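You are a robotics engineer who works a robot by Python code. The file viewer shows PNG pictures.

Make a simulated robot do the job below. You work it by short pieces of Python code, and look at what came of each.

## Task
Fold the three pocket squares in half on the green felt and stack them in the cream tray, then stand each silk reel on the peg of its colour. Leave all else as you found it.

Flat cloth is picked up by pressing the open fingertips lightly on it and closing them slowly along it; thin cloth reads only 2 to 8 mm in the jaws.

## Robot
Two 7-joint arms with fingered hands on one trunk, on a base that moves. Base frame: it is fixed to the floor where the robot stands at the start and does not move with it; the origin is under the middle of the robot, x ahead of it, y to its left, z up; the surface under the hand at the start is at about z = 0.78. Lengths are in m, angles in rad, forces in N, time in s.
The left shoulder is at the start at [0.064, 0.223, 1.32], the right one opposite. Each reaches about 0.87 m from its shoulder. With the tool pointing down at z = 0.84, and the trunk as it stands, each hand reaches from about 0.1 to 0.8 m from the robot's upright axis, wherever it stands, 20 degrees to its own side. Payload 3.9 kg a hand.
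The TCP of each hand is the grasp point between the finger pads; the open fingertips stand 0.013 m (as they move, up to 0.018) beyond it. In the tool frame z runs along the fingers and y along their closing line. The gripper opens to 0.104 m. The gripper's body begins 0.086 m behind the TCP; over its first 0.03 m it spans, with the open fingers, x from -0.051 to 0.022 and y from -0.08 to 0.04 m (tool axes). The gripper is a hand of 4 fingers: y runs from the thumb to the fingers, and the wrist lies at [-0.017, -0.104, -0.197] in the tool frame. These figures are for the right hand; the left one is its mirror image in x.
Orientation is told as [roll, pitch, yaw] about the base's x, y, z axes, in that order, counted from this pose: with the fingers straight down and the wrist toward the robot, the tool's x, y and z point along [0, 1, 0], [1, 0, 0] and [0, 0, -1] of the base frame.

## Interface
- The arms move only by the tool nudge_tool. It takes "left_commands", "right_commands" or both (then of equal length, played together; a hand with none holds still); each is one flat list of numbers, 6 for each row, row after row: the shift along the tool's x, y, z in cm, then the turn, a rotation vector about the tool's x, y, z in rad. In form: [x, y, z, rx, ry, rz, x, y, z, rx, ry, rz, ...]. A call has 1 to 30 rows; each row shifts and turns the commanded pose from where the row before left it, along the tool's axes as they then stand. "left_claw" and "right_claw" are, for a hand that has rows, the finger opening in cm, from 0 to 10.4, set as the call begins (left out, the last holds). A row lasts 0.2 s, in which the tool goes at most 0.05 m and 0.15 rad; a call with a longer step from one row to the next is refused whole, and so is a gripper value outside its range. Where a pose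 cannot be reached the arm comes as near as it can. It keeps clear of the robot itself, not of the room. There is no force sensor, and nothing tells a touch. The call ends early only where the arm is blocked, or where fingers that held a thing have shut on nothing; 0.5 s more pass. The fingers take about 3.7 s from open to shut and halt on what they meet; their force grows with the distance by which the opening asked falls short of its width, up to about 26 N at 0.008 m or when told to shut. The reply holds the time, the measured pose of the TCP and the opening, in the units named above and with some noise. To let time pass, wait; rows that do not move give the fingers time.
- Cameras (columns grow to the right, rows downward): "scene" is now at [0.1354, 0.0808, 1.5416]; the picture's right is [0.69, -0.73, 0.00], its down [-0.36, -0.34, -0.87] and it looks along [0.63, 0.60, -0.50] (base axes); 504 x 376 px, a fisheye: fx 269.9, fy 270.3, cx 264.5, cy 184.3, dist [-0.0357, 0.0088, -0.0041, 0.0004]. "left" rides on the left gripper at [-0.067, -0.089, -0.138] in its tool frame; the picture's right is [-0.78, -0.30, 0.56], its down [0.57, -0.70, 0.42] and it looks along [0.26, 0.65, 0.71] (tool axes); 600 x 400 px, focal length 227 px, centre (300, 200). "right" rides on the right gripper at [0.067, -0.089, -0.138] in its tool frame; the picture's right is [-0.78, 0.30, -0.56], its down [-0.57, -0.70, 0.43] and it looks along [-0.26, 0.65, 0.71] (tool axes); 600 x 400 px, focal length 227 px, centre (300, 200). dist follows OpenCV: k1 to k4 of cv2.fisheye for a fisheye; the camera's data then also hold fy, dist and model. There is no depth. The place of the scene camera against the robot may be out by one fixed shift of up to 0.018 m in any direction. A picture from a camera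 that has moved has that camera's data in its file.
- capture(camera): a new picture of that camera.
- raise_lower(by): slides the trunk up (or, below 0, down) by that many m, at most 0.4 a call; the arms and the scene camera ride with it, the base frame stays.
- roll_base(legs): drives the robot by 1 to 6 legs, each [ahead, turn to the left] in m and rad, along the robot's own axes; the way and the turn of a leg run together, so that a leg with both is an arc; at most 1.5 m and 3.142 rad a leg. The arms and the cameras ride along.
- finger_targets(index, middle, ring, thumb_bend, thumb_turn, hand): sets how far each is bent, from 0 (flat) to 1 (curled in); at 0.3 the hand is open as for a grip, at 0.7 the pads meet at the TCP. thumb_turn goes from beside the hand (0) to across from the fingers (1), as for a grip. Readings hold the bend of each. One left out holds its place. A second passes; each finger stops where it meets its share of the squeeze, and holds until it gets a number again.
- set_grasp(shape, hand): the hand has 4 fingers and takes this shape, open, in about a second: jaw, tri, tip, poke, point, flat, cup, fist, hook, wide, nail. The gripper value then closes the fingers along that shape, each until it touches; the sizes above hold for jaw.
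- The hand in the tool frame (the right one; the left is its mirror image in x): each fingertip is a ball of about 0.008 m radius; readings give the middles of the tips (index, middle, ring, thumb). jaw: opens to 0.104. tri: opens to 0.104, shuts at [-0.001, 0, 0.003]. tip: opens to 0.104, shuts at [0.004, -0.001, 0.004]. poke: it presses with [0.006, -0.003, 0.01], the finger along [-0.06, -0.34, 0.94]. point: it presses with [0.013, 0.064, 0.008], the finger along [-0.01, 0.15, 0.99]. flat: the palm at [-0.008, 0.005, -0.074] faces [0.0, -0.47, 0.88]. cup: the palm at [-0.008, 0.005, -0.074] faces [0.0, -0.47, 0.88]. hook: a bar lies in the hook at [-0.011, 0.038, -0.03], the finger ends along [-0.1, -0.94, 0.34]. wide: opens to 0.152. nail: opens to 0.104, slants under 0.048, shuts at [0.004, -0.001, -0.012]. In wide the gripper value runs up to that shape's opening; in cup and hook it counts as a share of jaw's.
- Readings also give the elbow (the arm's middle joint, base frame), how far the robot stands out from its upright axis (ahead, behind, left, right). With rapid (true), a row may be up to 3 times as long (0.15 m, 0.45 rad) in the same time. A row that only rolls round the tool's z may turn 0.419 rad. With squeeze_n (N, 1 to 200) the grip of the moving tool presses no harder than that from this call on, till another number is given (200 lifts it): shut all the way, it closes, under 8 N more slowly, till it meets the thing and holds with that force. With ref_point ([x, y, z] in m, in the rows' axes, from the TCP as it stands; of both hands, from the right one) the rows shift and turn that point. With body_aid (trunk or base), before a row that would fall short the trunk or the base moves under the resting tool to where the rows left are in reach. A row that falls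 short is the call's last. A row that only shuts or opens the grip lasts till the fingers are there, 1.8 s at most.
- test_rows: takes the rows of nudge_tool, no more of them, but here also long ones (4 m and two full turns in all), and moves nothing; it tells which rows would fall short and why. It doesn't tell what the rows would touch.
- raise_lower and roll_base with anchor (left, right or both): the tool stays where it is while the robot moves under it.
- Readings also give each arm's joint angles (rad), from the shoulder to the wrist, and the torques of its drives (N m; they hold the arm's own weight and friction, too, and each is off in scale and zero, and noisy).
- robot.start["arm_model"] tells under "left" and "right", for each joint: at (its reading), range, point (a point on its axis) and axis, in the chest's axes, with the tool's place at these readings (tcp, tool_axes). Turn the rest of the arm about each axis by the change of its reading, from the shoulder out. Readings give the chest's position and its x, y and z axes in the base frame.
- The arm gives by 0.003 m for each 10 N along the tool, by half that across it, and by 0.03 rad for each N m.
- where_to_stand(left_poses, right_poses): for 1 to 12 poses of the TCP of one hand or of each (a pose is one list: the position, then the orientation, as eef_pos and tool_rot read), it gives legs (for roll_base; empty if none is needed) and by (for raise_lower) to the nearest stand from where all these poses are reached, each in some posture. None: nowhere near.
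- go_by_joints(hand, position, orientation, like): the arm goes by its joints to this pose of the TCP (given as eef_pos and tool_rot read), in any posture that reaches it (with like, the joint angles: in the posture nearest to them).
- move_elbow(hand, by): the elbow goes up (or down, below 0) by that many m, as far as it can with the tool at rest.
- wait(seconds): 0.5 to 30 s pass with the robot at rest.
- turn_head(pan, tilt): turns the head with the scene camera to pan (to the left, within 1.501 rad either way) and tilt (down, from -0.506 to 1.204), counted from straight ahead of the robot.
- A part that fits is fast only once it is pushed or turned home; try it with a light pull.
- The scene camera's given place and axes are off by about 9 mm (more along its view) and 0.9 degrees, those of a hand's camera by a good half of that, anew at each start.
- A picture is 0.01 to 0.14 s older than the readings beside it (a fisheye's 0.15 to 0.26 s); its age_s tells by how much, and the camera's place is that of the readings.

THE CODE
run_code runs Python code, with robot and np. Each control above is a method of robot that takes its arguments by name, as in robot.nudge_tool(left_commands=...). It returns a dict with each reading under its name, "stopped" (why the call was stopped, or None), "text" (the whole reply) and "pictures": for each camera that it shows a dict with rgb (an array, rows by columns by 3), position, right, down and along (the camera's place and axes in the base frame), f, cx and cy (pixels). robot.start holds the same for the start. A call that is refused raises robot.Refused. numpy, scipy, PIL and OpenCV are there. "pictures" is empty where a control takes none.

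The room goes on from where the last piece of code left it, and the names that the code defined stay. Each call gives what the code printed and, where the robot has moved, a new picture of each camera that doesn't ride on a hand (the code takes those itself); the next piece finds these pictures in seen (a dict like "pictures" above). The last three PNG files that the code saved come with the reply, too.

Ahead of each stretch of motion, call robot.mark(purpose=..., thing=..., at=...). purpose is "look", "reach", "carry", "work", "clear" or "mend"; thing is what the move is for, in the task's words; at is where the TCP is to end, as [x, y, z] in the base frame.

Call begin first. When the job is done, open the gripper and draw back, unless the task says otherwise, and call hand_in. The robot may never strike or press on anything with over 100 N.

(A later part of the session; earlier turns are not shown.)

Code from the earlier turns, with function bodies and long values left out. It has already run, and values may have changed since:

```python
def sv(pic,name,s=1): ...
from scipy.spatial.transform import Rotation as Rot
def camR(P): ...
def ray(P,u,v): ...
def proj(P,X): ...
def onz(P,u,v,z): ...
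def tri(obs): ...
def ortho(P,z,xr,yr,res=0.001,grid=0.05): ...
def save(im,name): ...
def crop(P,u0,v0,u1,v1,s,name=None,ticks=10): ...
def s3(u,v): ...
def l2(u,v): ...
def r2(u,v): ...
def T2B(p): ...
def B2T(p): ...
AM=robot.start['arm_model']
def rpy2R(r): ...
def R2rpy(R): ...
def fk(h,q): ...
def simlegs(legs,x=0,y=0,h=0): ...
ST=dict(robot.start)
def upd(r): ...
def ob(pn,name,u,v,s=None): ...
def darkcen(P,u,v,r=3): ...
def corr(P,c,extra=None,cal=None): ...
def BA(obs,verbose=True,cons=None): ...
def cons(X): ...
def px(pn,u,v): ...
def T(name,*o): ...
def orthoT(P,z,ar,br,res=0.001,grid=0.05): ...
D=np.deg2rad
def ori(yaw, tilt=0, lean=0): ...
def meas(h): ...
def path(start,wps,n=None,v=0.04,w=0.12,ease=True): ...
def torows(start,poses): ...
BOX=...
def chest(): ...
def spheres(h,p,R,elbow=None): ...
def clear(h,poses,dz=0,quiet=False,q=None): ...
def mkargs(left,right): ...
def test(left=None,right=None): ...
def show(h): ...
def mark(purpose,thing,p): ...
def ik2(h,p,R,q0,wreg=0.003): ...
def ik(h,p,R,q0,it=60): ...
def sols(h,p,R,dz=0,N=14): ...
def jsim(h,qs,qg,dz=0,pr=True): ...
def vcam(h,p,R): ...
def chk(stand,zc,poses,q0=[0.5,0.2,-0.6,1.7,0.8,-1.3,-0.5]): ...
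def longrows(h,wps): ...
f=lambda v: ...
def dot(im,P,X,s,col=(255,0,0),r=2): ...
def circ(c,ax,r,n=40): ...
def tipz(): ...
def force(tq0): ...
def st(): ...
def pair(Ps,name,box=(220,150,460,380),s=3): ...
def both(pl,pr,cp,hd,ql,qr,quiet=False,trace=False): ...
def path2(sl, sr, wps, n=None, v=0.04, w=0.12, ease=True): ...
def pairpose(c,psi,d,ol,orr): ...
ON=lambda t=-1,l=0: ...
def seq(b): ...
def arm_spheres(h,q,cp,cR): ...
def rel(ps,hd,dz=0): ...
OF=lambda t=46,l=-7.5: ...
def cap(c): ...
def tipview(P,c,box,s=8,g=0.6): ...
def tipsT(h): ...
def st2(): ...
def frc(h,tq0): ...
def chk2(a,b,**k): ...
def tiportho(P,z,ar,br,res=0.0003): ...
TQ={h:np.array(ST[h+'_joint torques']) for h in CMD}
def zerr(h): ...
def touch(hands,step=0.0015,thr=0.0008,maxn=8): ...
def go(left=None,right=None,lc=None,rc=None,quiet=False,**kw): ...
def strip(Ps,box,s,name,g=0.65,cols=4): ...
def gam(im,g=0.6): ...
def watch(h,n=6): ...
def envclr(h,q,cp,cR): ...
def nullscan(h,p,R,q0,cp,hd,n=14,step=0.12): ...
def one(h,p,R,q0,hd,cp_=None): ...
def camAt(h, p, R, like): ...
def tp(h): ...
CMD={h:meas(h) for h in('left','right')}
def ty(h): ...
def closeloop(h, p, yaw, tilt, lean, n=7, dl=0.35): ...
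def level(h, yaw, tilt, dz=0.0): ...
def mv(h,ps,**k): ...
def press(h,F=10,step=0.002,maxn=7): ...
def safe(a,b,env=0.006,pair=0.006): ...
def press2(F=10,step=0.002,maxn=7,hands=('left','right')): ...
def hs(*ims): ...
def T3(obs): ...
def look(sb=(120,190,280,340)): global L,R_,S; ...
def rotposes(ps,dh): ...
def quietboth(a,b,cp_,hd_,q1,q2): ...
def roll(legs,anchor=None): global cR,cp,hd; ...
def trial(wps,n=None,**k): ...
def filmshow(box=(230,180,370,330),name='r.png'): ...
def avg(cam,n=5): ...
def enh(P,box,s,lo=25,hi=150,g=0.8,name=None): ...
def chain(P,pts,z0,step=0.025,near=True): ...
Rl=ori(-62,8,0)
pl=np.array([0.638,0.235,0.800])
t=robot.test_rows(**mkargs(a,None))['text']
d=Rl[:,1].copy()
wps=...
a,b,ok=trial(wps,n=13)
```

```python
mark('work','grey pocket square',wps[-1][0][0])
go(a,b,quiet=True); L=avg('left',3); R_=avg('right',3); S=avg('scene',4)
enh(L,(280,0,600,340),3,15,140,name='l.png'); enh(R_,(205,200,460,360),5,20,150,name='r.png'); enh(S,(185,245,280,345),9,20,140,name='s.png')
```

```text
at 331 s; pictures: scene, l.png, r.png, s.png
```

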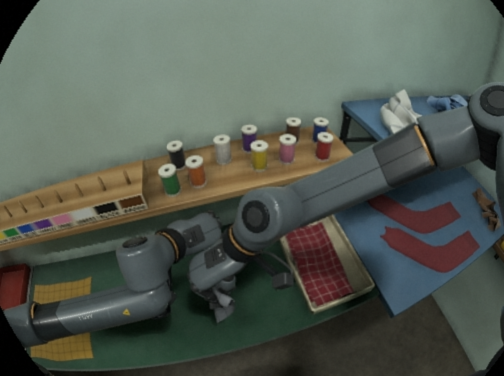

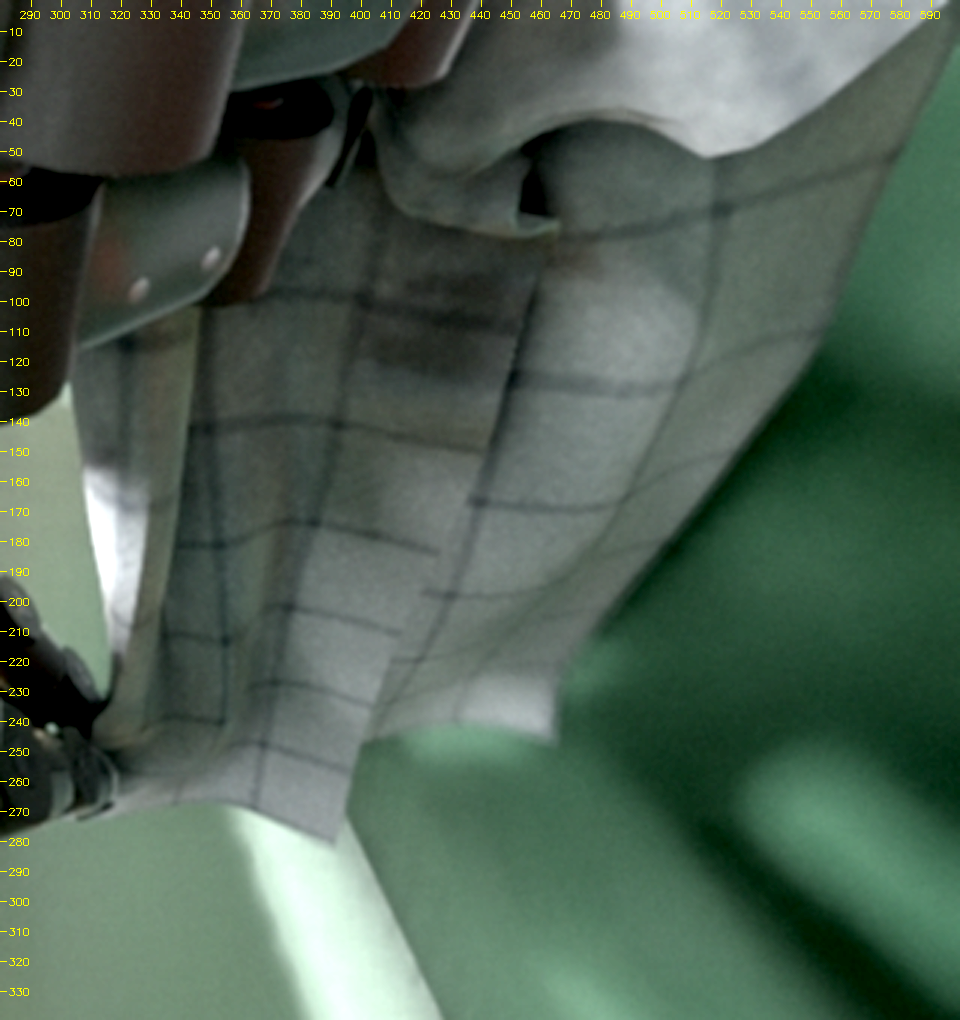

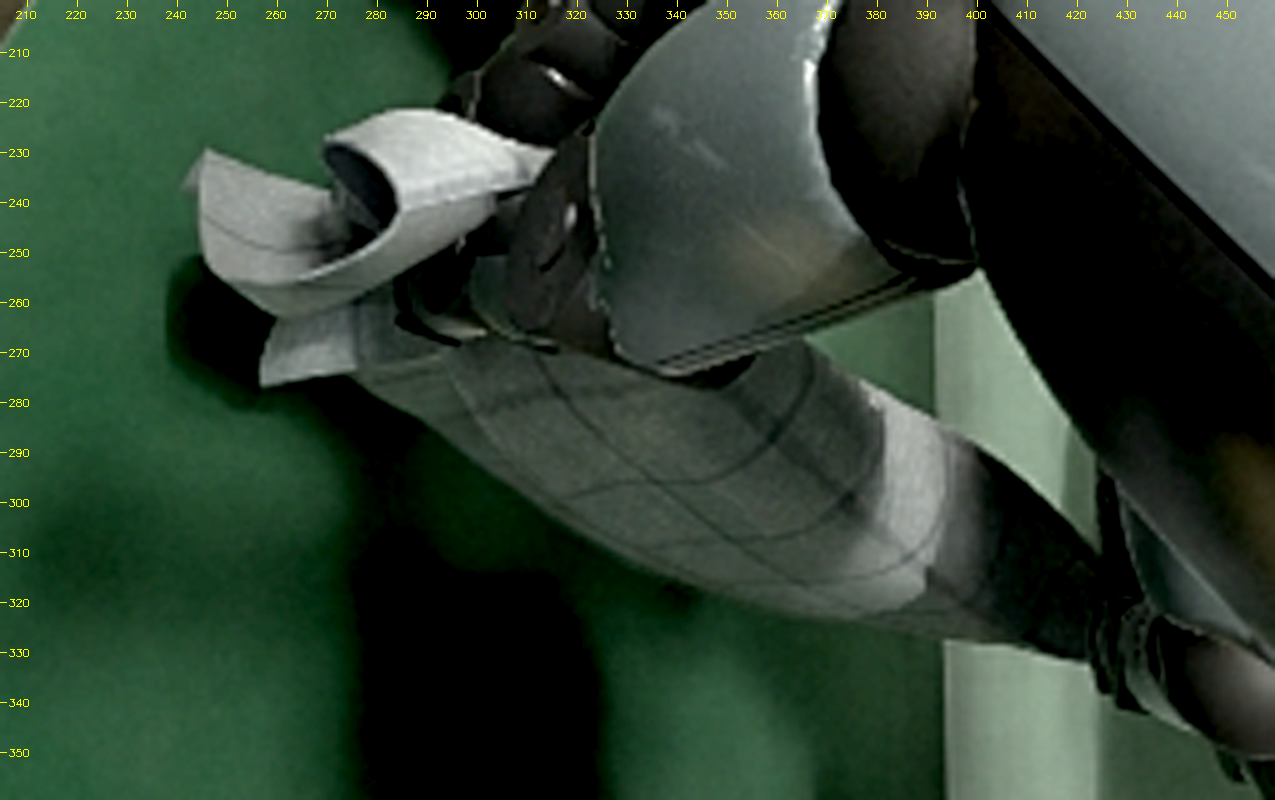

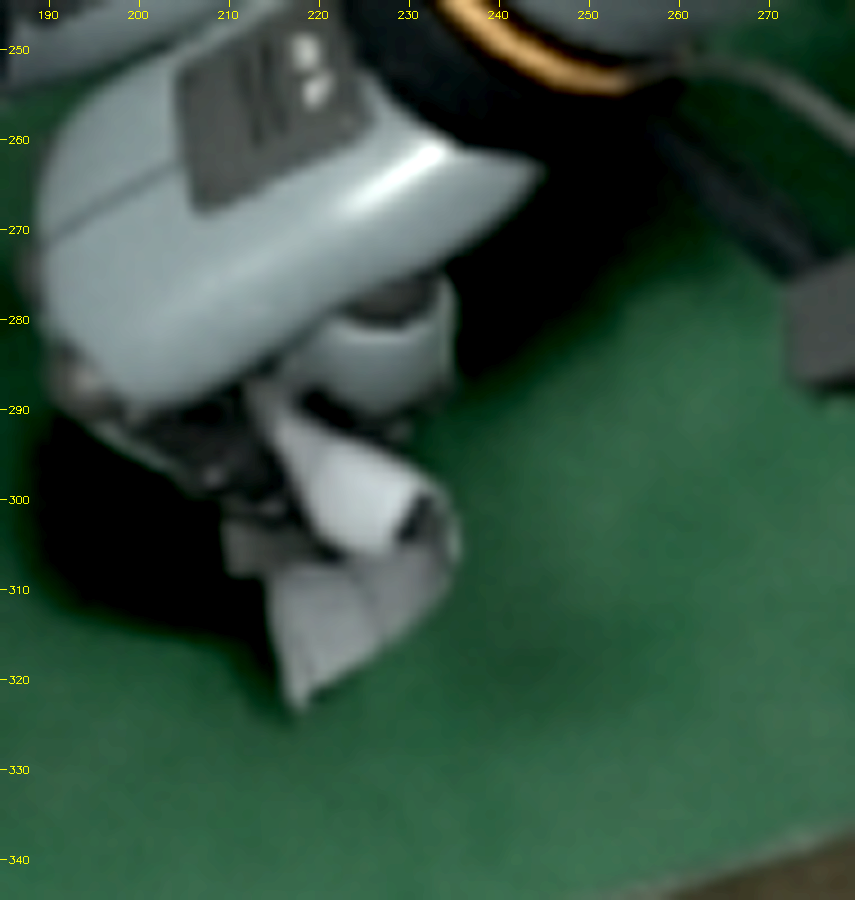

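```python
print(BOX)
for h in('left','right'): print(h,np.array(AM[h]['range']).round(2).tolist(), np.round(ST[h+'_joint angles'],2))
print({k:v for k,v in ST.items() if k not in('text','pictures')})
S=cap('scene'); C=corr(S,'S'); sv(S,'s.png',2)
R_=cap('right'); sv(R_,'r.png',2)
```

```text
{'shelf': ([0.707, -0.063, 1.051], [0.87, 0.9, 1.066]), 'rack': ([0.713, 0.373, 1.066], [0.84, 0.893, 1.108]), 'wall': ([0.866, -2, 0], [1, 3, 3]), 'wshelf': ([0.625, 0.942, 1.098], [0.87, 2, 1.122]), 'bshelf': ([0.645, -1, 1.098], [0.87, -0.103, 1.128]), 'wbrk': ([0.7, 0.95, 0.97], [0.87, 0.99, 1.1]), 'bbrk': ([0.7, -0.15, 0.97], [0.87, -0.11, 1.1]), 'wtable': ([0.25, 0.935, 0.7], [0.87, 2, 0.785]), 'btable': ([0.42, -1, 0.7], [0.87, -0.095, 0.79]), 'bcloth': ([0.65, -0.4, 1.12], [0.87, -0.125, 1.19]), 'wcloth': ([0.63, 0.99, 1.12], [0.87, 1.3, 1.17]), 'brk1': ([0.76, -0.045, 1.0], [0.87, -0.02, 1.05]), 'brk2': ([0.76, 0.855, 1.0], [0.87, 0.885, 1.05]), 'brk1b': ([0.82, -0.045, 0.95], [0.87, -0.02, 1.05])}
left [[-1.15, 2.97], [-0.4, 2.57], [-2.57, 2.57], [0.03, 2.51], [-2.86, 2.86], [-2.01, 2.01], [-3.0, 3.0]] [ 0.13  1.15 -0.81  2.31 -0.15 -0.68  0.17]
right [[-1.15, 2.97], [-0.4, 2.57], [-2.57, 2.57], [0.03, 2.51], [-2.86, 2.86], [-2.01, 2.01], [-3.0, 3.0]] [ 1.78  0.68 -2.01  1.89 -0.67  0.38  2.08]
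{'stopped': None, 'time': 331.0, 'left_eef_pos': [0.6539, 0.4687, 0.9285], 'left_tool_rot': [0.831, -0.098, -1.232], 'left_grip_width': 0.0, 'left_shape': 'jaw', 'left_bend': [0.68, 0.71, 0.72, 0.7, 1.0], 'left_fingertips': [[-0.0068, 0.0043, 0.0053], [0.0105, 0.0048, 0.0042], [0.0286, 0.0005, -0.0001], [0.0008, -0.0101, 0.0043]], 'left_joint angles': [0.129, 1.148, -0.813, 2.314, -0.148, -0.681, 0.168], 'left_joint torques': [7.61, 4.65, 5.36, 5.12, -1.31, 0.34, 0.09], 'left_elbow': [0.288, 0.8182, 1.0849], 'right_eef_pos': [0.4836, 0.4271, 0.9283], 'right_tool_rot': [0.035, 0.003, 1.759], 'right_grip_width': 0.0, 'right_shape': 'jaw', 'right_bend': [0.7, 0.71, 0.71, 0.7, 1.0], 'right_fingertips': [[0.0067, 0.0018, 0.0037], [-0.0114, 0.0024, 0.0053], [-0.0293, 0.0013, 0.0016], [-0.0017, -0.0084, 0.0042]], 'right_joint angles': [1.775, 0.684, -2.012, 1.892, -0.67, 0.382, 2.084], 'right_joint torques': [15.31, 4.82, 7.37, -0.57, 0.81, -0.12, -0.05], 'right_elbow': [0.4771, 0.042, 1.308], 'trunk travel left (down, up)': [-0.671, 0.269], 'robot x, y, heading': [0.1346, 0.3507, -0.073], 'stands out': [0.54, 0.24, 0.55, 0.35], 'chest position': [0.1335, 0.3516, 1.2184], 'chest axes': [[0.9972, -0.0744, 0.0], [0.0744, 0.9972, -0.0004], [0.0, 0.0004, 1.0]], 'head pan, tilt': [0.002, 0.749], 'arm_model': {'left': {'at': [-0.31765, 0.95435, 0.92904, 2.33682, 1.309, -1.71217, 0.18902], 'range': [[-1.15192, 2.96706], [-0.40143, 2.56563], [-2.56563, 2.56563], [0.03491, 2.51327], [-2.86234, 2.86234], [-2.00713, 2.00713], [-3.00197, 3.00197]], 'point': [[0.0698, 0.1534, 0.0001], [0.0634, 0.2226, 0.0011], [0.0419, 0.2923, -0.0458], [0.0132, 0.4708, -0.1416], [0.0982, 0.4794, -0.0676], [0.2672, 0.4985, 0.1015], [0.3004, 0.4986, 0.0577]], 'axis': [[0.0, -0.9553, -0.2957], [0.95, 0.0924,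 -0.2983], [0.2478, -0.8043, 0.5402], [0.6473, -0.2774, -0.71], [-0.6913, 0.1788, -0.7001], [-0.1427, -0.9836, -0.1103], [-0.6039, -0.0017, 0.7971]], 'slides': [False, False, False, False, False, False, False], 'tcp': [0.3723, 0.4818, -0.0947], 'tool_axes': [[-0.0071, 1.0, -0.0033], [1.0, 0.0071, 0.0026], [0.0026, -0.0032, -1.0]]}, 'right': {'at': [1.76662, 0.88558, -1.13429, 1.77343, -1.81881, 1.59122, -1.8785], 'range': [[-1.15192, 2.96706], [-0.40143, 2.56563], [-2.56563, 2.56563], [0.03491, 2.51327], [-2.86234, 2.86234], [-2.00713, 2.00713], [-3.00197, 3.00197]], 'point': [[0.0698, -0.1537, 0.0001], [0.09, -0.216, 0.0235], [0.1609, -0.2576, 0.0511], [0.3385, -0.3288, 0.1235], [0.3906, -0.2338, 0.1558], [0.3987, 0.0057, 0.1659], [0.432, 0.0053, 0.1221]], 'axis': [[0.0, -0.9554, 0.2954], [0.1947, -0.2897, -0.9371], [0.8174, -0.4801, 0.3183], [-0.4057, -0.0875, 0.9098], [0.236, 0.9516, 0.1968], [-0.7565, 0.3071, -0.5775], [0.605, -0.0068, -0.7962]], 'slides': [False, False, False, False, False, False, False], 'tcp': [0.5041, 0.0211, -0.0303], 'tool_axes': [[0.0076, 1.0, -0.0028], [1.0, -0.0076, 0.0041], [0.0041, -0.0028, -1.0]]}}, "right joints allow a turn about the tool's z of": [1.047, -1.396], "left joints allow a turn about the tool's z of": [1.745, -0.349], 'stopped in row 1 (left hand)': 'the held thing left the tool; the commanded pose is now the measured one', 'stopped in row 1 (right hand)': 'the held thing left the tool; the commanded pose is now the measured one', 'stopped in row 5 (right hand)': "the arm was blocked (arm near the robot's body); the commanded pose is now the measured one", 'right hand out of reach, approached as far as the arm can': 'row 1'}
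at 332 s; pictures: s.png, r.png
```

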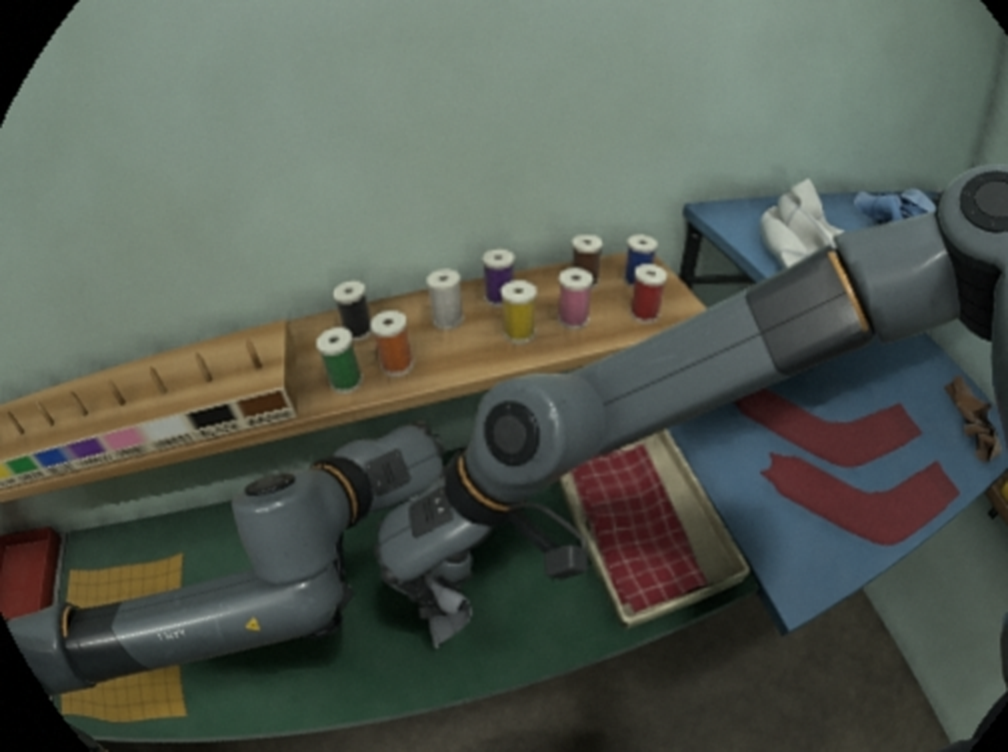

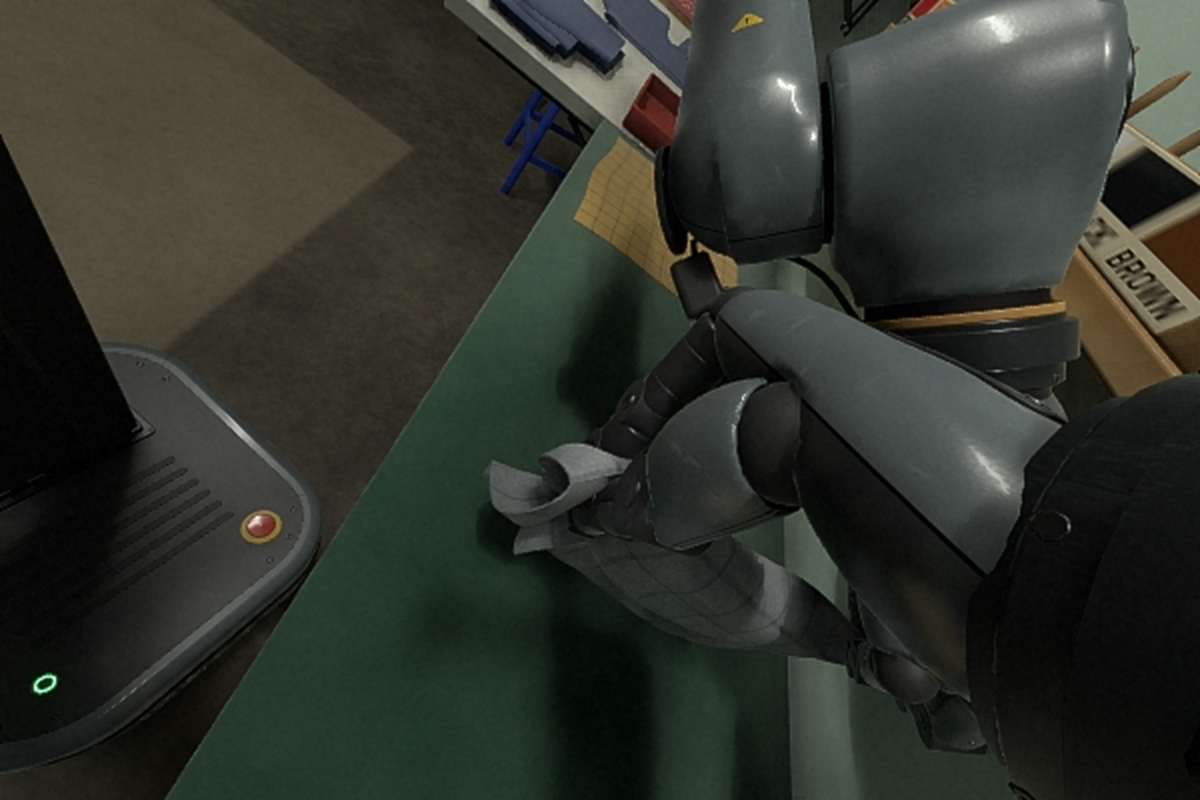

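```python
BOX['table']=([0.497,-0.095,0.70],[0.87,0.935,0.772])
def fam(h,p,R,c,hd_,n=40,seed=0):
    cR_=Rot.from_euler('z',D(hd_)).as_matrix(); lo,hi=np.array(AM[h]['range']).T; rs=np.random.RandomState(seed); out=[]
    for i in range(n):
        q,e=ik(h,cR_.T@(np.array(p)-c),cR_.T@R,lo+(hi-lo)*(0.15+0.7*rs.rand(7)),it=90)
        if e<1e-3:
            mg=np.minimum(q-lo,hi-q).min(); el=c+cR_@fk(h,q)[2][3]; out.append((round(mg,2),q.round(2),el.round(2)))
    out.sort(key=lambda x:-x[0]); return out
for c in ([0.0,0.33,1.10],[0.0,0.33,1.22],[-0.08,0.33,1.10]):
    c=np.array(c)
    for h,bb in(('left',0.44),('right',0.22)):
        F=fam(h,[0.48,bb,0.78],ori(0,60,0),c,0,n=25); print(c,h,len(F))
        for f in F[:4]: print('   ',f)
```

```text
[0.   0.33 1.1 ] left 18
    (np.float64(0.64), array([-0.25,  0.57, -0.71,  1.88, -1.76, -0.8 ,  2.07]), array([0.02, 0.69, 0.85]))
    (np.float64(0.64), array([-0.3 ,  0.51, -0.65,  1.88, -1.83, -0.74,  2.09]), array([0.  , 0.68, 0.85]))
    (np.float64(0.64), array([-0.27,  0.55, -0.69,  1.88, -1.79, -0.78,  2.08]), array([0.01, 0.69, 0.85]))
    (np.float64(0.64), array([-0.21,  0.61, -0.76,  1.88, -1.71, -0.86,  2.06]), array([0.03, 0.7 , 0.85]))
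[0.   0.33 1.1 ] right 18
    (np.float64(0.64), array([-0.25,  0.57, -0.71,  1.88, -1.76, -0.8 ,  2.07]), array([ 0.02, -0.03,  0.85]))
    (np.float64(0.64), array([-0.3 ,  0.51, -0.65,  1.88, -1.83, -0.74,  2.09]), array([ 0.  , -0.02,  0.85]))
    (np.float64(0.64), array([-0.27,  0.55, -0.69,  1.88, -1.78, -0.78,  2.08]), array([ 0.01, -0.03,  0.85]))
    (np.float64(0.64), array([-0.21,  0.61, -0.76,  1.88, -1.71, -0.86,  2.06]), array([ 0.03, -0.04,  0.85]))
[0.   0.33 1.22] left 17
    (np.float64(0.69), array([-0.13,  0.55, -0.92,  1.82,  1.46,  0.99, -1.16]), array([0.05, 0.68, 0.96]))
    (np.float64(0.64), array([ 0.1 ,  0.64, -1.16,  1.44, -1.63, -1.2 ,  2.36]), array([0.11, 0.7 , 0.98]))
    (np.float64(0.58), array([-0.14,  0.49, -0.8 ,  1.44, -1.97, -0.95,  2.42]), array([0.05, 0.67, 0.96]))
    (np.float64(0.57), array([-0.16,  0.47, -0.77,  1.44, -2.01, -0.93,  2.43]), array([0.04, 0.67, 0.95]))
[0.   0.33 1.22] right 17
    (np.float64(0.69), array([-0.12,  0.55, -0.92,  1.82,  1.46,  0.99, -1.16]), array([ 0.05, -0.02,  0.96]))
    (np.float64(0.64), array([ 0.1 ,  0.64, -1.16,  1.44, -1.63, -1.2 ,  2.36]), array([ 0.11, -0.04,  0.97]))
    (np.float64(0.58), array([-0.14,  0.49, -0.8 ,  1.44, -1.97, -0.95,  2.42]), array([ 0.05, -0.01,  0.96]))
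    (np.float64(0.57), array([-0.16,  0.47, -0.77,  1.44, -2.01, -0.93,  2.43]), array([ 0.04, -0.01,  0.95]))
[-0.08  0.33  1.1 ] left 18
    (np.float64(0.82), array([-0.04,  0.51, -0.68,  1.7 , -1.65, -0.75,  2.06]), array([0.  , 0.68, 0.84]))
    (np.float64(0.82), array([-0.11,  0.42, -0.58,  1.7 , -1.77, -0.64,  2.08]), array([-0.02,  0.66,  0.83]))
    (np.float64(0.82), array([-0.05,  0.49, -0.67,  1.7 , -1.67, -0.73,  2.06]), array([-0.  ,  0.67,  0.84]))
    (np.float64(0.8), array([ 0.18,  0.72, -0.97,  1.71, -1.4 , -1.  ,  2.07]), array([0.06, 0.72, 0.87]))
[-0.08  0.33  1.1 ] right 18
    (np.float64(0.82), array([-0.04,  0.51, -0.69,  1.7 , -1.65, -0.75,  2.06]), array([ 0.  , -0.02,  0.84]))
    (np.float64(0.82), array([-0.11,  0.42, -0.59,  1.7 , -1.77, -0.65,  2.08]), array([-0.02,  0.  ,  0.83]))
    (np.float64(0.82), array([-0.05,  0.49, -0.67,  1.7 , -1.67, -0.73,  2.06]), array([-0.  , -0.01,  0.84]))
    (np.float64(0.8), array([ 0.18,  0.71, -0.97,  1.71, -1.4 , -1.  ,  2.07]), array([ 0.06, -0.06,  0.87]))
at 332 s; pictures: none, as the robot has not moved
```

```python
qn=np.array([0.0,0.6,-0.9,1.7,-1.65,-0.9,2.1])
def seq(keys,c,hd_,ql,qr,v=0.03):
    a,b=path2(keys[0][0],keys[0][1],keys[1:],v=v,w=0.1)
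    a=[keys[0][0]]+a; b=[keys[0][1]]+b
    return quietboth(a,b,np.array(c),hd_,ql,qr)
A=np.array
def P(a_,b_,z_,y,t,l=0): return (A([a_,b_,z_]),ori(y,t,l))
c0=[-0.04,0.33,1.16]
keys=[(P(0.48,0.44,0.78,0,60),P(0.48,0.22,0.78,0,60)),(P(0.47,0.44,1.03,0,55),P(0.47,0.22,1.03,0,55)),(P(0.60,0.44,0.90,0,50),P(0.60,0.22,0.90,0,50)),(P(0.48,0.44,0.79,0,60),P(0.48,0.22,0.79,0,60)),(P(0.55,0.44,0.93,0,30),P(0.55,0.22,0.93,0,30))]
for c in ([-0.04,0.33,1.16],[-0.04,0.33,1.22],[0.0,0.33,1.22],[-0.08,0.33,1.16]):
    W,q=seq(keys,c,0,qn,qn); print(c,W,np.round(q,2))
print()
for c,h_ in (([0.218,0.306,1.22],-19),([0.2,0.33,1.22],-35),([0.15,0.25,1.22],-35),([0.2,0.35,1.22],-50),([0.12,0.15,1.22],-20)):
  for yr,tr in ((-40,10),(-60,20),(-80,25)):
    k2=[(P(0.68,0.30,0.93,-45,30),P(0.52,0.14,0.93,-30,25)),(P(0.775,0.1,0.92,-84,46),P(0.56,0.1,0.92,yr,tr)),(P(0.775,-0.04,0.90,-84,44),P(0.56,-0.04,0.90,yr,tr)),(P(0.775,0.05,0.81,-84,25),P(0.56,0.05,0.81,yr,tr))]
    W,q2=seq(k2,c,h_,A([0.3,0.9,-0.9,2,-0.6,-0.9,1.0]),A([0.5,0.6,-1.0,1.7,-1.5,-1.2,2.2])); print(c,h_,yr,tr,W,np.round(q2[1],2))
```

```text
[-0.04, 0.33, 1.16] {'env': (0.042, 0, 'left', 'ring', 'table'), 'pair': (0.042, 28, 'cam', 'cam'), 'ik': (0.0001, 25, 'right'), 'marg': (0.15, 10, 'left', 4), 'swmin': (0.262, 9, 'left'), 'swmax': (0.447, 0, 'right')} [[ 0.21  0.43 -0.61  2.09 -0.36 -1.14  0.88]
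 [ 0.21  0.42 -0.61  2.09 -0.36 -1.14  0.87]]
[-0.04, 0.33, 1.22] {'env': (0.042, 0, 'left', 'ring', 'table'), 'pair': (0.042, 28, 'cam', 'cam'), 'ik': (0.0001, 25, 'right'), 'marg': (0.28, 10, 'left', 4), 'swmin': (0.292, 9, 'left'), 'swmax': (0.497, 0, 'right')} [[ 0.17  0.5  -0.69  1.97 -0.46 -1.01  1.06]
 [ 0.17  0.49 -0.69  1.97 -0.46 -1.01  1.05]]
[0.0, 0.33, 1.22] {'env': (0.042, 0, 'left', 'ring', 'table'), 'pair': (0.042, 28, 'cam', 'cam'), 'ik': (0.0001, 25, 'right'), 'marg': (0.19, 10, 'left', 4), 'swmin': (0.264, 10, 'left'), 'swmax': (0.481, 0, 'right')} [[ 0.07  0.52 -0.72  2.09 -0.52 -1.04  1.07]
 [ 0.07  0.52 -0.72  2.09 -0.52 -1.04  1.06]]
[-0.08, 0.33, 1.16] {'env': (0.042, 0, 'left', 'ring', 'table'), 'pair': (0.042, 28, 'cam', 'cam'), 'ik': (0.0001, 24, 'right'), 'marg': (0.26, 9, 'left', 4), 'swmin': (0.294, 9, 'left'), 'swmax': (0.468, 0, 'right')} [[ 0.32  0.43 -0.6   1.96 -0.3  -1.1   0.9 ]
 [ 0.32  0.43 -0.6   1.96 -0.3  -1.1   0.89]]

[0.218, 0.306, 1.22] -19 -40 10 {'env': (-0.002, 12, 'left', 'kn', 'brk1'), 'pair': (0.041, 9, 'housing', 'cam'), 'ik': (0.0001, 0, 'right'), 'marg': (0.04, 0, 'left', 4), 'swmin': (0.232, 0, 'right'), 'swmax': (0.536, 15, 'left')} [-0.46  0.17 -0.66  2.13 -0.7  -1.11  1.04]
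[0.218, 0.306, 1.22] -19 -60 20 {'env': (-0.002, 12, 'left', 'kn', 'brk1'), 'pair': (0.029, 9, 'housing', 'cam'), 'ik': (0.0001, 0, 'right'), 'marg': (0.04, 0, 'left', 4), 'swmin': (0.232, 0, 'right'), 'swmax': (0.536, 15, 'left')} [-0.5   0.14 -0.7   2.05 -0.94 -1.12  1.54]
[0.218, 0.306, 1.22] -19 -80 25 {'env': (-0.002, 13, 'left', 'kn', 'brk1'), 'pair': (0.017, 12, 'housing', 'cam'), 'ik': (0.0001, 6, 'right'), 'marg': (0.04, 0, 'left', 4), 'swmin': (0.232, 0, 'right'), 'swmax': (0.536, 16, 'left')} [-0.5   0.03 -0.7   2.   -1.02 -1.25  1.84]
[0.2, 0.33, 1.22] -35 -40 10 {'env': (-0.002, 12, 'left', 'kn', 'brk1'), 'pair': (0.037, 9, 'housing', 'cam'), 'ik': (0.018, 0, 'left'), 'marg': (0.03, 0, 'left', 4), 'swmin': (0.244, 0, 'left'), 'swmax': (0.505, 15, 'left')} [-0.05  0.28 -0.88  1.96 -0.48 -1.21  1.1 ]
[0.2, 0.33, 1.22] -35 -60 20 {'env': (-0.002, 12, 'left', 'kn', 'brk1'), 'pair': (0.025, 9, 'housing', 'cam'), 'ik': (0.018, 0, 'left'), 'marg': (0.03, 0, 'left', 4), 'swmin': (0.244, 0, 'left'), 'swmax': (0.505, 15, 'left')} [-0.15  0.18 -0.87  1.89 -0.74 -1.2   1.5 ]
[0.2, 0.33, 1.22] -35 -80 25 {'env': (-0.002, 13, 'left', 'kn', 'brk1'), 'pair': (0.012, 11, 'housing', 'cam'), 'ik': (0.018, 0, 'left'), 'marg': (0.03, 0, 'left', 4), 'swmin': (0.244, 0, 'left'), 'swmax': (0.505, 16, 'left')} [-0.2   0.03 -0.84  1.82 -0.86 -1.29  1.77]
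[0.15, 0.25, 1.22] -35 -40 10 {'env': (-0.002, 12, 'left', 'kn', 'brk1'), 'pair': (0.045, 12, 'housing', 'cam'), 'ik': (0.0003, 2, 'left'), 'marg': (0.11, 0, 'left', 4), 'swmin': (0.263, 0, 'left'), 'swmax': (0.481, 19, 'left')} [ 0.03  0.05 -0.99  1.74 -0.61 -1.27  1.18]
[0.15, 0.25, 1.22] -35 -60 20 {'env': (-0.002, 12, 'left', 'kn', 'brk1'), 'pair': (0.033, 13, 'housing', 'cam'), 'ik': (0.0003, 2, 'left'), 'marg': (0.11, 0, 'left', 4), 'swmin': (0.263, 0, 'left'), 'swmax': (0.481, 19, 'left')} [-0.01  0.01 -1.02  1.66 -0.81 -1.31  1.63]
[0.15, 0.25, 1.22] -35 -80 25 {'env': (-0.002, 13, 'left', 'kn', 'brk1'), 'pair': (0.02, 13, 'housing', 'cam'), 'ik': (0.0003, 0, 'right'), 'marg': (0.11, 0, 'left', 4), 'swmin': (0.263, 0, 'left'), 'swmax': (0.481, 20, 'left')} [ 0.01 -0.06 -1.03  1.59 -0.82 -1.47  1.97]
[0.2, 0.35, 1.22] -50 -40 10 {'env': (-0.002, 11, 'left', 'fore', 'shelf'), 'pair': (0.044, 12, 'housing', 'cam'), 'ik': (0.0457, 0, 'left'), 'marg': (0.03, 0, 'left', 4), 'swmin': (0.236, 0, 'left'), 'swmax': (0.466, 15, 'left')} [ 0.25  0.26 -1.09  1.8  -0.3  -1.19  1.15]
[0.2, 0.35, 1.22] -50 -60 20 {'env': (-0.002, 11, 'left', 'fore', 'shelf'), 'pair': (0.031, 12, 'housing', 'cam'), 'ik': (0.0457, 0, 'left'), 'marg': (0.03, 0, 'left', 4), 'swmin': (0.236, 0, 'left'), 'swmax': (0.466, 15, 'left')} [ 0.11  0.16 -1.06  1.74 -0.58 -1.19  1.5 ]
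[0.2, 0.35, 1.22] -50 -80 25 {'env': (-0.005, 12, 'left', 'fore', 'shelf'), 'pair': (0.019, 13, 'housing', 'cam'), 'ik': (0.0457, 0, 'left'), 'marg': (0.03, 0, 'left', 4), 'swmin': (0.236, 0, 'left'), 'swmax': (0.465, 17, 'left')} [ 0.04  0.03 -1.01  1.67 -0.7  -1.29  1.77]
[0.12, 0.15, 1.22] -20 -40 10 {'env': (-0.002, 12, 'left', 'kn', 'brk1'), 'pair': (0.037, 10, 'fore', 'cam'), 'ik': (0.0002, 0, 'right'), 'marg': (0.2, 8, 'right', 2), 'swmin': (0.321, 0, 'left'), 'swmax': (0.513, 19, 'left')} [ 0.01 -0.03 -0.98  1.67 -0.74 -1.42  1.38]
[0.12, 0.15, 1.22] -20 -60 20 {'env': (-0.002, 12, 'left', 'kn', 'brk1'), 'pair': (0.024, 10, 'fore', 'cam'), 'ik': (0.0002, 0, 'right'), 'marg': (0.14, 9, 'right', 2), 'swmin': (0.321, 0, 'left'), 'swmax': (0.513, 19, 'left')} [-0.01 -0.08 -1.01  1.57 -0.91 -1.49  1.81]
[0.12, 0.15, 1.22] -20 -80 25 {'env': (-0.002, 13, 'left', 'kn', 'brk1'), 'pair': (0.018, 11, 'fore', 'cam'), 'ik': (0.0002, 0, 'right'), 'marg': (0.04, 10, 'right', 2), 'swmin': (0.321, 0, 'left'), 'swmax': (0.513, 20, 'left')} [ 0.01 -0.16 -0.99  1.49 -0.91 -1.62  2.14]
at 332 s; pictures: none, as the robot has not moved
```

```python
ql0,qr0=A(ST['left_joint angles']),A(ST['right_joint angles'])
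cur=(CMD['left'],CMD['right'])
keys=[cur,(P(0.66,0.37,0.93,-45,25),P(0.535,0.245,0.93,125,0)),(P(0.52,0.42,0.93,0,10,10),P(0.52,0.243,0.93,172,5)),(P(0.56,0.42,0.82,0,15,5),P(0.56,0.243,0.82,172,5)),
      (P(0.44,0.44,0.84,0,45),P(0.44,0.22,0.84,180,40)),
      (P(0.48,0.44,0.78,0,60),P(0.48,0.22,0.78,180,60)),(P(0.47,0.44,1.03,0,45),P(0.47,0.22,1.03,180,45)),(P(0.60,0.44,0.90,0,50),P(0.60,0.22,0.90,180,50)),(P(0.48,0.44,0.79,0,60),P(0.48,0.22,0.79,180,60)),(P(0.55,0.44,0.93,0,20),P(0.55,0.22,0.93,180,20)),
      (P(0.68,0.36,0.93,-45,30),P(0.53,0.21,0.93,130,10))]
for c,h_ in (([-0.04,0.33,1.22],0),([0.0,0.33,1.22],-5),([0.0,0.36,1.22],-15),([0.02,0.35,1.28],-10),([-0.03,0.36,1.18],-10)):
    print(c,h_); q=(ql0,qr0)
    for i in range(len(keys)-1):
        W,q=seq(keys[i:i+2],c,h_,*q); print('  ',i,W['env'][0],W['env'][2:],W['pair'][0],W['ik'][0],W['marg'],W['swmin'][0],W['swmax'][0],q[0].round(1),q[1].round(1))
```

```text
[-0.04, 0.33, 1.22] 0
   0 0.013 ('left', 'palm2', 'shelf') 0.006 0.0003 (0.66, 0, 'right', 3) 0.507 0.605 [ 0.8  0.6 -0.9  1.6  0.5 -0.7  0.3] [ 1.5  0.7 -1.8  1.  -0.6  1.3  1.2]
   1 0.035 ('left', 'kn', 'shelf') 0.067 0.0 (0.39, 10, 'right', 6) 0.378 0.585 [ 0.3  0.6 -0.7  2.1  0.1 -1.3  1. ] [ 1.6  0.6 -1.9  0.9 -0.8  1.6  0.6]
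   2 0.021 ('right', 'housing', 'shelf') 0.089 0.011 (0.07, 5, 'right', 4) 0.378 0.634 [ 0.3  0.5 -0.8  1.7 -0.2 -0.9  1.1] [ 1.3  0.1 -2.4  0.1 -0.3  1.7  0.3]
   3 0.031 ('right', 'wrist', 'shelf') 0.089 0.0108 (0.03, 0, 'right', 3) 0.387 0.635 [-0.2  0.6 -0.8  1.8 -1.4 -0.8  1.8] [ 1.6  0.9 -2.   1.8 -1.6  0.9  1.2]
   4 0.042 ('left', 'ring', 'table') 0.109 0.0 (0.6, 6, 'left', 7) 0.387 0.498 [ 0.   0.5 -0.9  1.4 -1.8 -1.   2.4] [ 1.4  0.8 -1.9  1.7 -2.2  0.9  1.6]
   5 0.042 ('left', 'ring', 'table') 0.109 0.0 (0.2, 11, 'left', 4) 0.278 0.498 [-0.1  0.5 -0.7  2.3 -0.8 -1.   1.1] [ 1.7  1.1 -1.6  1.9 -1.4  1.2  1.1]
   6 0.113 ('left', 'thumbbase', 'table') 0.109 0.0 (0.2, 0, 'left', 4) 0.278 0.5 [ 0.1  0.4 -0.6  1.6 -1.2 -0.6  1.7] [ 1.5  0.8 -1.7  1.3 -1.6  1.   0.9]
   7 0.035 ('right', 'ring', 'table') 0.109 0.0 (0.62, 8, 'left', 7) 0.423 0.5 [ 0.   0.5 -0.9  1.4 -1.8 -1.   2.4] [ 1.4  0.8 -1.9  1.7 -2.2  0.9  1.6]
   8 0.044 ('right', 'index', 'table') 0.109 0.0001 (0.51, 9, 'right', 6) 0.386 0.552 [ 0.2  0.4 -0.6  2.  -0.2 -1.2  0.9] [ 1.5  0.7 -1.7  1.1 -1.1  1.5  0.6]
   9 0.027 ('left', 'kn', 'shelf') 0.081 0.0 (0.52, 0, 'left', 4) 0.39 0.553 [ 0.7  0.6 -0.9  1.5  0.3 -0.6  0.3] [ 1.4  0.9 -1.6  1.2 -0.8  1.2  1.1]
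[0.0, 0.33, 1.22] -5
   0 0.013 ('left', 'palm2', 'shelf') 0.009 0.0001 (0.67, 0, 'right', 3) 0.453 0.553 [ 0.6  0.8 -0.8  1.8  0.4 -0.8  0.3] [ 1.5  0.7 -1.8  1.1 -0.6  1.3  1.2]
   1 0.035 ('left', 'kn', 'shelf') 0.067 0.0 (0.23, 11, 'left', 4) 0.326 0.566 [ 0.1  0.6 -0.6  2.3  0.  -1.3  1. ] [ 1.6  0.5 -1.9  1.  -0.8  1.6  0.6]
   2 0.017 ('right', 'housing', 'shelf') 0.095 0.0003 (0.22, 6, 'right', 4) 0.326 0.63 [ 0.1  0.5 -0.7  1.9 -0.3 -1.   1.1] [ 1.3  0.1 -1.9  0.3 -0.8  1.7  0.3]
   3 0.022 ('right', 'wrist', 'shelf') 0.095 0.0003 (0.21, 0, 'right', 4) 0.359 0.631 [-0.4  0.6 -0.7  1.9 -1.5 -0.8  1.9] [ 1.5  0.8 -1.9  1.8 -1.7  0.9  1.2]
   4 0.042 ('left', 'ring', 'table') 0.109 0.0 (0.56, 0, 'left', 4) 0.36 0.474 [-0.2  0.6 -0.8  1.5 -1.9 -1.   2.4] [ 1.4  0.7 -1.9  1.8 -2.3  0.9  1.7]
   5 0.042 ('left', 'ring', 'table') 0.109 0.0 (0.06, 11, 'left', 4) 0.233 0.474 [-0.3  0.5 -0.7  2.5 -1.  -1.   1.1] [ 1.7  1.1 -1.6  2.  -1.4  1.2  1.1]
   6 0.113 ('left', 'thumbbase', 'table') 0.109 0.0 (0.06, 0, 'left', 4) 0.233 0.483 [-0.1  0.4 -0.5  1.7 -1.3 -0.6  1.7] [ 1.5  0.7 -1.7  1.4 -1.6  1.   0.9]
   7 0.035 ('right', 'ring', 'table') 0.109 0.0 (0.58, 8, 'right', 5) 0.411 0.483 [-0.2  0.6 -0.8  1.5 -1.9 -1.   2.4] [ 1.4  0.7 -1.9  1.8 -2.3  0.9  1.7]
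   8 0.044 ('right', 'index', 'table') 0.109 0.0001 (0.34, 9, 'left', 4) 0.338 0.534 [ 0.   0.5 -0.6  2.2 -0.3 -1.2  0.9] [ 1.5  0.7 -1.7  1.2 -1.2  1.5  0.6]
   9 0.027 ('left', 'kn', 'shelf') 0.081 0.0 (0.34, 0, 'left', 4) 0.339 0.534 [ 0.5  0.7 -0.8  1.7  0.2 -0.7  0.3] [ 1.4  0.9 -1.6  1.3 -0.9  1.2  1.2]
[0.0, 0.36, 1.22] -15
   0 0.013 ('left', 'palm2', 'shelf') 0.011 0.0001 (0.57, 10, 'left', 4) 0.424 0.59 [ 0.4  0.9 -0.7  1.9  0.3 -0.8  0.4] [ 1.5  0.4 -1.8  0.8 -0.6  1.4  1.1]
   1 0.035 ('left', 'kn', 'shelf') 0.067 0.0 (0.15, 11, 'left', 4) 0.3 0.601 [-0.1  0.6 -0.5  2.4 -0.1 -1.3  1. ] [ 1.6  0.3 -1.9  0.7 -0.8  1.7  0.5]
   2 0.031 ('right', 'housing', 'shelf') 0.081 0.0234 (0.03, 5, 'right', 3) 0.3 0.635 [-0.1  0.6 -0.6  2.  -0.4 -1.   1.2] [ 1.4 -0.1 -2.5  0.1 -0.2  1.7  0.2]
   3 0.044 ('right', 'wrist', 'shelf') 0.081 0.0234 (0.03, 0, 'right', 3) 0.348 0.635 [-0.5  0.6 -0.7  2.  -1.6 -0.9  1.9] [ 1.7  0.6 -2.   1.7 -1.5  0.8  1.1]
   4 0.042 ('left', 'ring', 'table') 0.109 0.0001 (0.53, 0, 'left', 4) 0.352 0.466 [-0.3  0.6 -0.7  1.5 -1.8 -1.1  2.4] [ 1.4  0.5 -1.9  1.7 -2.2  0.8  1.5]
   5 0.042 ('left', 'ring', 'table') 0.108 0.0031 (0.03, 11, 'left', 4) 0.219 0.466 [-0.6  0.2 -0.6  2.5 -1.1 -0.8  1. ] [ 1.8  0.9 -1.6  1.8 -1.4  1.2  1. ]
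   6 0.113 ('left', 'thumbbase', 'table') 0.108 0.0014 (0.03, 0, 'left', 4) 0.219 0.515 [-0.3  0.2 -0.3  1.8 -1.5 -0.5  1.6] [ 1.6  0.5 -1.7  1.3 -1.5  1.   0.8]
   7 0.035 ('right', 'ring', 'table') 0.109 0.0 (0.58, 0, 'left', 2) 0.394 0.515 [-0.4  0.4 -0.6  1.6 -2.  -1.   2.4] [ 1.4  0.6 -1.9  1.7 -2.2  0.8  1.5]
   8 0.044 ('right', 'index', 'table') 0.109 0.0001 (0.28, 9, 'left', 4) 0.315 0.568 [-0.2  0.2 -0.4  2.2 -0.5 -1.2  0.7] [ 1.6  0.4 -1.7  0.9 -1.2  1.5  0.5]
   9 0.027 ('left', 'kn', 'shelf') 0.081 0.0 (0.28, 0, 'left', 4) 0.315 0.569 [ 0.3  0.6 -0.5  1.9  0.2 -0.8  0.1] [ 1.4  0.6 -1.6  1.1 -0.8  1.3  1.1]
[0.02, 0.35, 1.28] -10
   0 0.013 ('left', 'palm2', 'shelf') 0.011 0.0002 (0.67, 0, 'right', 3) 0.446 0.566 [ 0.3  0.7 -0.7  1.8  0.2 -0.7  0.4] [ 1.4  0.6 -1.8  1.  -0.6  1.2  1.1]
   1 0.035 ('left', 'kn', 'shelf') 0.067 0.0 (0.28, 11, 'left', 4) 0.329 0.578 [-0.2  0.4 -0.5  2.2 -0.2 -1.1  0.9] [ 1.5  0.4 -1.9  0.9 -0.9  1.5  0.6]
   2 0.022 ('right', 'housing', 'shelf') 0.088 0.0127 (0.05, 5, 'right', 4) 0.329 0.634 [-0.1  0.4 -0.6  1.8 -0.5 -0.8  1.1] [ 1.3 -0.  -2.4  0.1 -0.4  1.6  0.2]
   3 0.032 ('right', 'wrist', 'shelf') 0.088 0.0125 (0.03, 0, 'right', 3) 0.399 0.635 [-0.5  0.4 -0.6  1.8 -1.8 -0.8  2.1] [ 1.5  0.6 -2.   1.7 -1.7  0.8  1.2]
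   4 0.042 ('left', 'ring', 'table') 0.109 0.0001 (0.46, 6, 'right', 5) 0.407 0.521 [-0.2  0.4 -0.8  1.2 -2.  -1.2  2.5] [ 1.3  0.5 -2.   1.6 -2.4  0.8  1.7]
   5 0.042 ('left', 'ring', 'table') 0.109 0.0 (0.17, 11, 'left', 4) 0.255 0.52 [-0.5  0.5 -0.6  2.3 -1.3 -0.8  1.4] [ 1.7  1.  -1.7  2.  -1.6  1.2  1.2]
   6 0.113 ('left', 'thumbbase', 'table') 0.109 0.0 (0.17, 0, 'left', 4) 0.255 0.499 [-0.2  0.5 -0.5  1.6 -1.5 -0.7  2. ] [ 1.4  0.6 -1.7  1.3 -1.7  0.9  0.9]
   7 0.035 ('right', 'ring', 'table') 0.109 0.0 (0.47, 8, 'right', 5) 0.434 0.511 [-0.2  0.5 -0.9  1.3 -1.9 -1.2  2.5] [ 1.3  0.6 -1.9  1.7 -2.4  0.8  1.7]
   8 0.044 ('right', 'index', 'table') 0.109 0.0 (0.39, 9, 'left', 4) 0.344 0.543 [-0.1  0.5 -0.6  2.1 -0.5 -1.1  1. ] [ 1.4  0.5 -1.6  1.1 -1.3  1.4  0.6]
   9 0.027 ('left', 'kn', 'shelf') 0.081 0.0 (0.39, 0, 'left', 4) 0.344 0.544 [ 0.4  0.7 -0.8  1.7 -0.  -0.6  0.5] [ 1.2  0.7 -1.5  1.2 -1.   1.2  1.1]
[-0.03, 0.36, 1.18] -10
   0 0.013 ('left', 'palm2', 'shelf') 0.008 0.0002 (0.55, 10, 'right', 6) 0.456 0.593 [ 0.6  0.8 -0.8  1.8  0.4 -0.8  0.4] [ 1.5  0.5 -1.8  0.8 -0.5  1.5  1.1]
   1 0.035 ('left', 'kn', 'shelf') 0.067 0.0 (0.22, 11, 'left', 4) 0.328 0.605 [ 0.2  0.7 -0.5  2.3  0.1 -1.4  1.1] [ 1.7  0.4 -1.9  0.7 -0.7  1.7  0.5]
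   2 0.031 ('right', 'housing', 'shelf') 0.083 0.0209 (0.03, 5, 'right', 3) 0.328 0.635 [ 0.2  0.6 -0.7  2.  -0.2 -1.1  1.2] [ 1.4  0.  -2.5  0.2 -0.2  1.7  0.2]
   3 0.042 ('right', 'wrist', 'shelf') 0.083 0.0209 (0.03, 0, 'right', 3) 0.335 0.635 [-0.3  0.7 -0.8  2.1 -1.3 -1.   1.8] [ 1.7  0.8 -2.   1.7 -1.4  0.9  1. ]
   4 0.042 ('left', 'ring', 'table') 0.109 0.0 (0.46, 0, 'left', 4) 0.335 0.447 [-0.1  0.6 -0.9  1.6 -1.7 -1.1  2.2] [ 1.5  0.7 -1.9  1.7 -2.1  0.8  1.5]
   5 0.042 ('left', 'ring', 'table') 0.109 0.0003 (0.03, 11, 'left', 4) 0.23 0.447 [-0.1  0.5 -0.7  2.5 -0.8 -1.2  1. ] [ 1.8  1.  -1.6  1.8 -1.3  1.3  0.9]
   6 0.113 ('left', 'thumbbase', 'table') 0.109 0.0 (0.03, 0, 'left', 4) 0.23 0.515 [ 0.   0.5 -0.6  1.8 -1.1 -0.8  1.6] [ 1.6  0.7 -1.7  1.3 -1.5  1.1  0.7]
   7 0.035 ('right', 'ring', 'table') 0.109 0.0 (0.7, 0, 'left', 4) 0.399 0.515 [-0.2  0.6 -0.8  1.6 -1.7 -1.   2.2] [ 1.5  0.7 -1.9  1.7 -2.1  0.9  1.4]
   8 0.044 ('right', 'index', 'table') 0.109 0.0 (0.33, 8, 'left', 4) 0.334 0.572 [ 0.1  0.4 -0.5  2.2 -0.3 -1.4  0.8] [ 1.6  0.5 -1.7  0.9 -1.1  1.6  0.5]
   9 0.027 ('left', 'kn', 'shelf') 0.081 0.0 (0.33, 0, 'left', 4) 0.339 0.573 [ 0.6  0.6 -0.6  1.7  0.3 -0.8  0.2] [ 1.5  0.7 -1.7  1.1 -0.7  1.3  1.1]
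at 332 s; pictures: none, as the robot has not moved
```

```python
def simanch(legs,n=10,poses=None):
    c,R=chest(); c=c.copy(); h=np.arctan2(R[1,0],R[0,0]); ql,qr=ST['left_joint angles'],ST['right_joint angles']
    pl_,pr_=poses or (CMD['left'],CMD['right'])
    for d,t in legs:
        for i in range(n):
            h+=t/n/2; c[:2]+=d/n*A([np.cos(h),np.sin(h)]); h+=t/n/2
            W,(ql,qr)=quietboth([pl_],[pr_],c,np.degrees(h),ql,qr)
            if i%3==0: print(c.round(3),round(np.degrees(h),1),W['env'],W['pair'][0],W['ik'][0],W['marg'],W['swmin'][0],W['swmax'][0],qr.round(2))
    return c,np.degrees(h),ql,qr
simanch([[-0.26,0.36]])
```

```text
[0.193 0.315 1.218] -16.8 (0.013, 0, 'left', 'palm2', 'shelf') 0.011 0.0 (0.29, 0, 'left', 4) 0.339 0.407 [ 1.72  0.74 -1.99  1.84 -0.68  0.44  2.06]
[0.117 0.333 1.218] -10.6 (0.013, 0, 'left', 'palm2', 'shelf') 0.011 0.0 (0.6, 0, 'left', 4) 0.427 0.449 [ 1.6   0.84 -1.9   1.66 -0.68  0.6   1.98]
[0.04  0.343 1.218] -4.4 (0.013, 0, 'left', 'palm2', 'shelf') 0.011 0.0 (0.74, 0, 'right', 3) 0.496 0.52 [ 1.5   0.87 -1.83  1.43 -0.63  0.73  1.88]
[-0.038  0.345  1.218] 1.7 (0.013, 0, 'left', 'palm2', 'shelf') 0.006 0.0001 (0.75, 0, 'left', 2) 0.548 0.613 [ 1.44  0.86 -1.8   1.16 -0.55  0.87  1.77]
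at 332 s; pictures: none, as the robot has not moved
```

```python
wps=[(P(0.752,0.298,0.925,-76,45),P(0.583,0.252,0.925,98,2))]
a,b,ok=trial(wps,n=4)
simanch([[-0.26,0.36]],poses=wps[-1])
```

```text
{'env': (0.013, 0, 'left', 'palm2', 'shelf'), 'pair': (0.016, 0, 'palm', 'kn'), 'ik': (0.0, 3, 'right'), 'marg': (0.21, 0, 'left', 4), 'swmin': (0.311, 0, 'left'), 'swmax': (0.4, 3, 'right')} 
   ql [ 0.06  1.12 -0.76  2.3  -0.19 -0.67  0.27] qr [ 1.62  0.79 -1.89  1.85 -0.79  0.58  1.86]
True reach ok
[0.193 0.315 1.218] -16.8 (0.013, 0, 'left', 'palm2', 'shelf') 0.031 0.0 (0.29, 0, 'left', 4) 0.338 0.413 [ 1.64  0.82 -1.93  1.81 -0.7   0.6   1.77]
[0.117 0.333 1.218] -10.6 (0.013, 0, 'left', 'palm2', 'shelf') 0.031 0.0 (0.6, 0, 'left', 4) 0.425 0.458 [ 1.53  0.89 -1.85  1.61 -0.67  0.74  1.68]
[0.04  0.343 1.218] -4.4 (0.013, 0, 'left', 'palm2', 'shelf') 0.031 0.0 (0.76, 0, 'right', 3) 0.508 0.517 [ 1.47  0.91 -1.81  1.38 -0.61  0.87  1.58]
[-0.038  0.345  1.218] 1.7 (0.013, 0, 'left', 'palm2', 'shelf') 0.031 0.0002 (0.76, 0, 'left', 2) 0.56 0.61 [ 1.42  0.87 -1.79  1.08 -0.52  1.    1.48]
at 332 s; pictures: scene
```

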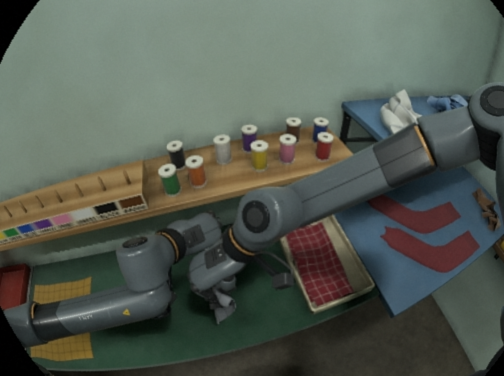

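```python
mark('mend','grey pocket square',[0.66,0.39,0.925])
go(a,b,quiet=True)
roll([[-0.16,0.22]],'both'); print(ST['stopped'])
roll([[-0.10,0.14]]); print(ST['stopped'])
r=upd(robot.turn_head(pan=0.0,tilt=0.72)) if False else None
print(CMD)
S=cap('scene'); sv(S,'s.png',2)
```

```text
chest [0.0589 0.342  1.2182] hd -6.6 {'left': array([0.7476, 0.2946, 0.9249]), 'right': array([0.5795, 0.2499, 0.9251])}
None
STOPPED stopped in leg 1: the robot was blocked (the scanner: something stands in the base's way); the commanded pose is now the measured one
chest [-0.0054  0.3469  1.2182] hd -1.3 {'left': array([0.6847, 0.3626, 0.9246]), 'right': array([0.5216, 0.3037, 0.9252])}
stopped in leg 1: the robot was blocked (the scanner: something stands in the base's way); the commanded pose is now the measured one
{'left': (array([0.6847, 0.3626, 0.9246]), array([[ 0.6643,  0.2511,  0.704 ],
       [ 0.299 , -0.9525,  0.0577],
       [ 0.685 ,  0.1721, -0.7079]])), 'right': (array([0.5216, 0.3037, 0.9252]), array([[-0.9733, -0.2262,  0.0381],
       [-0.2262,  0.9741,  0.0037],
       [-0.038 , -0.005 , -0.9993]]))}
at 342 s; pictures: scene, s.png
```

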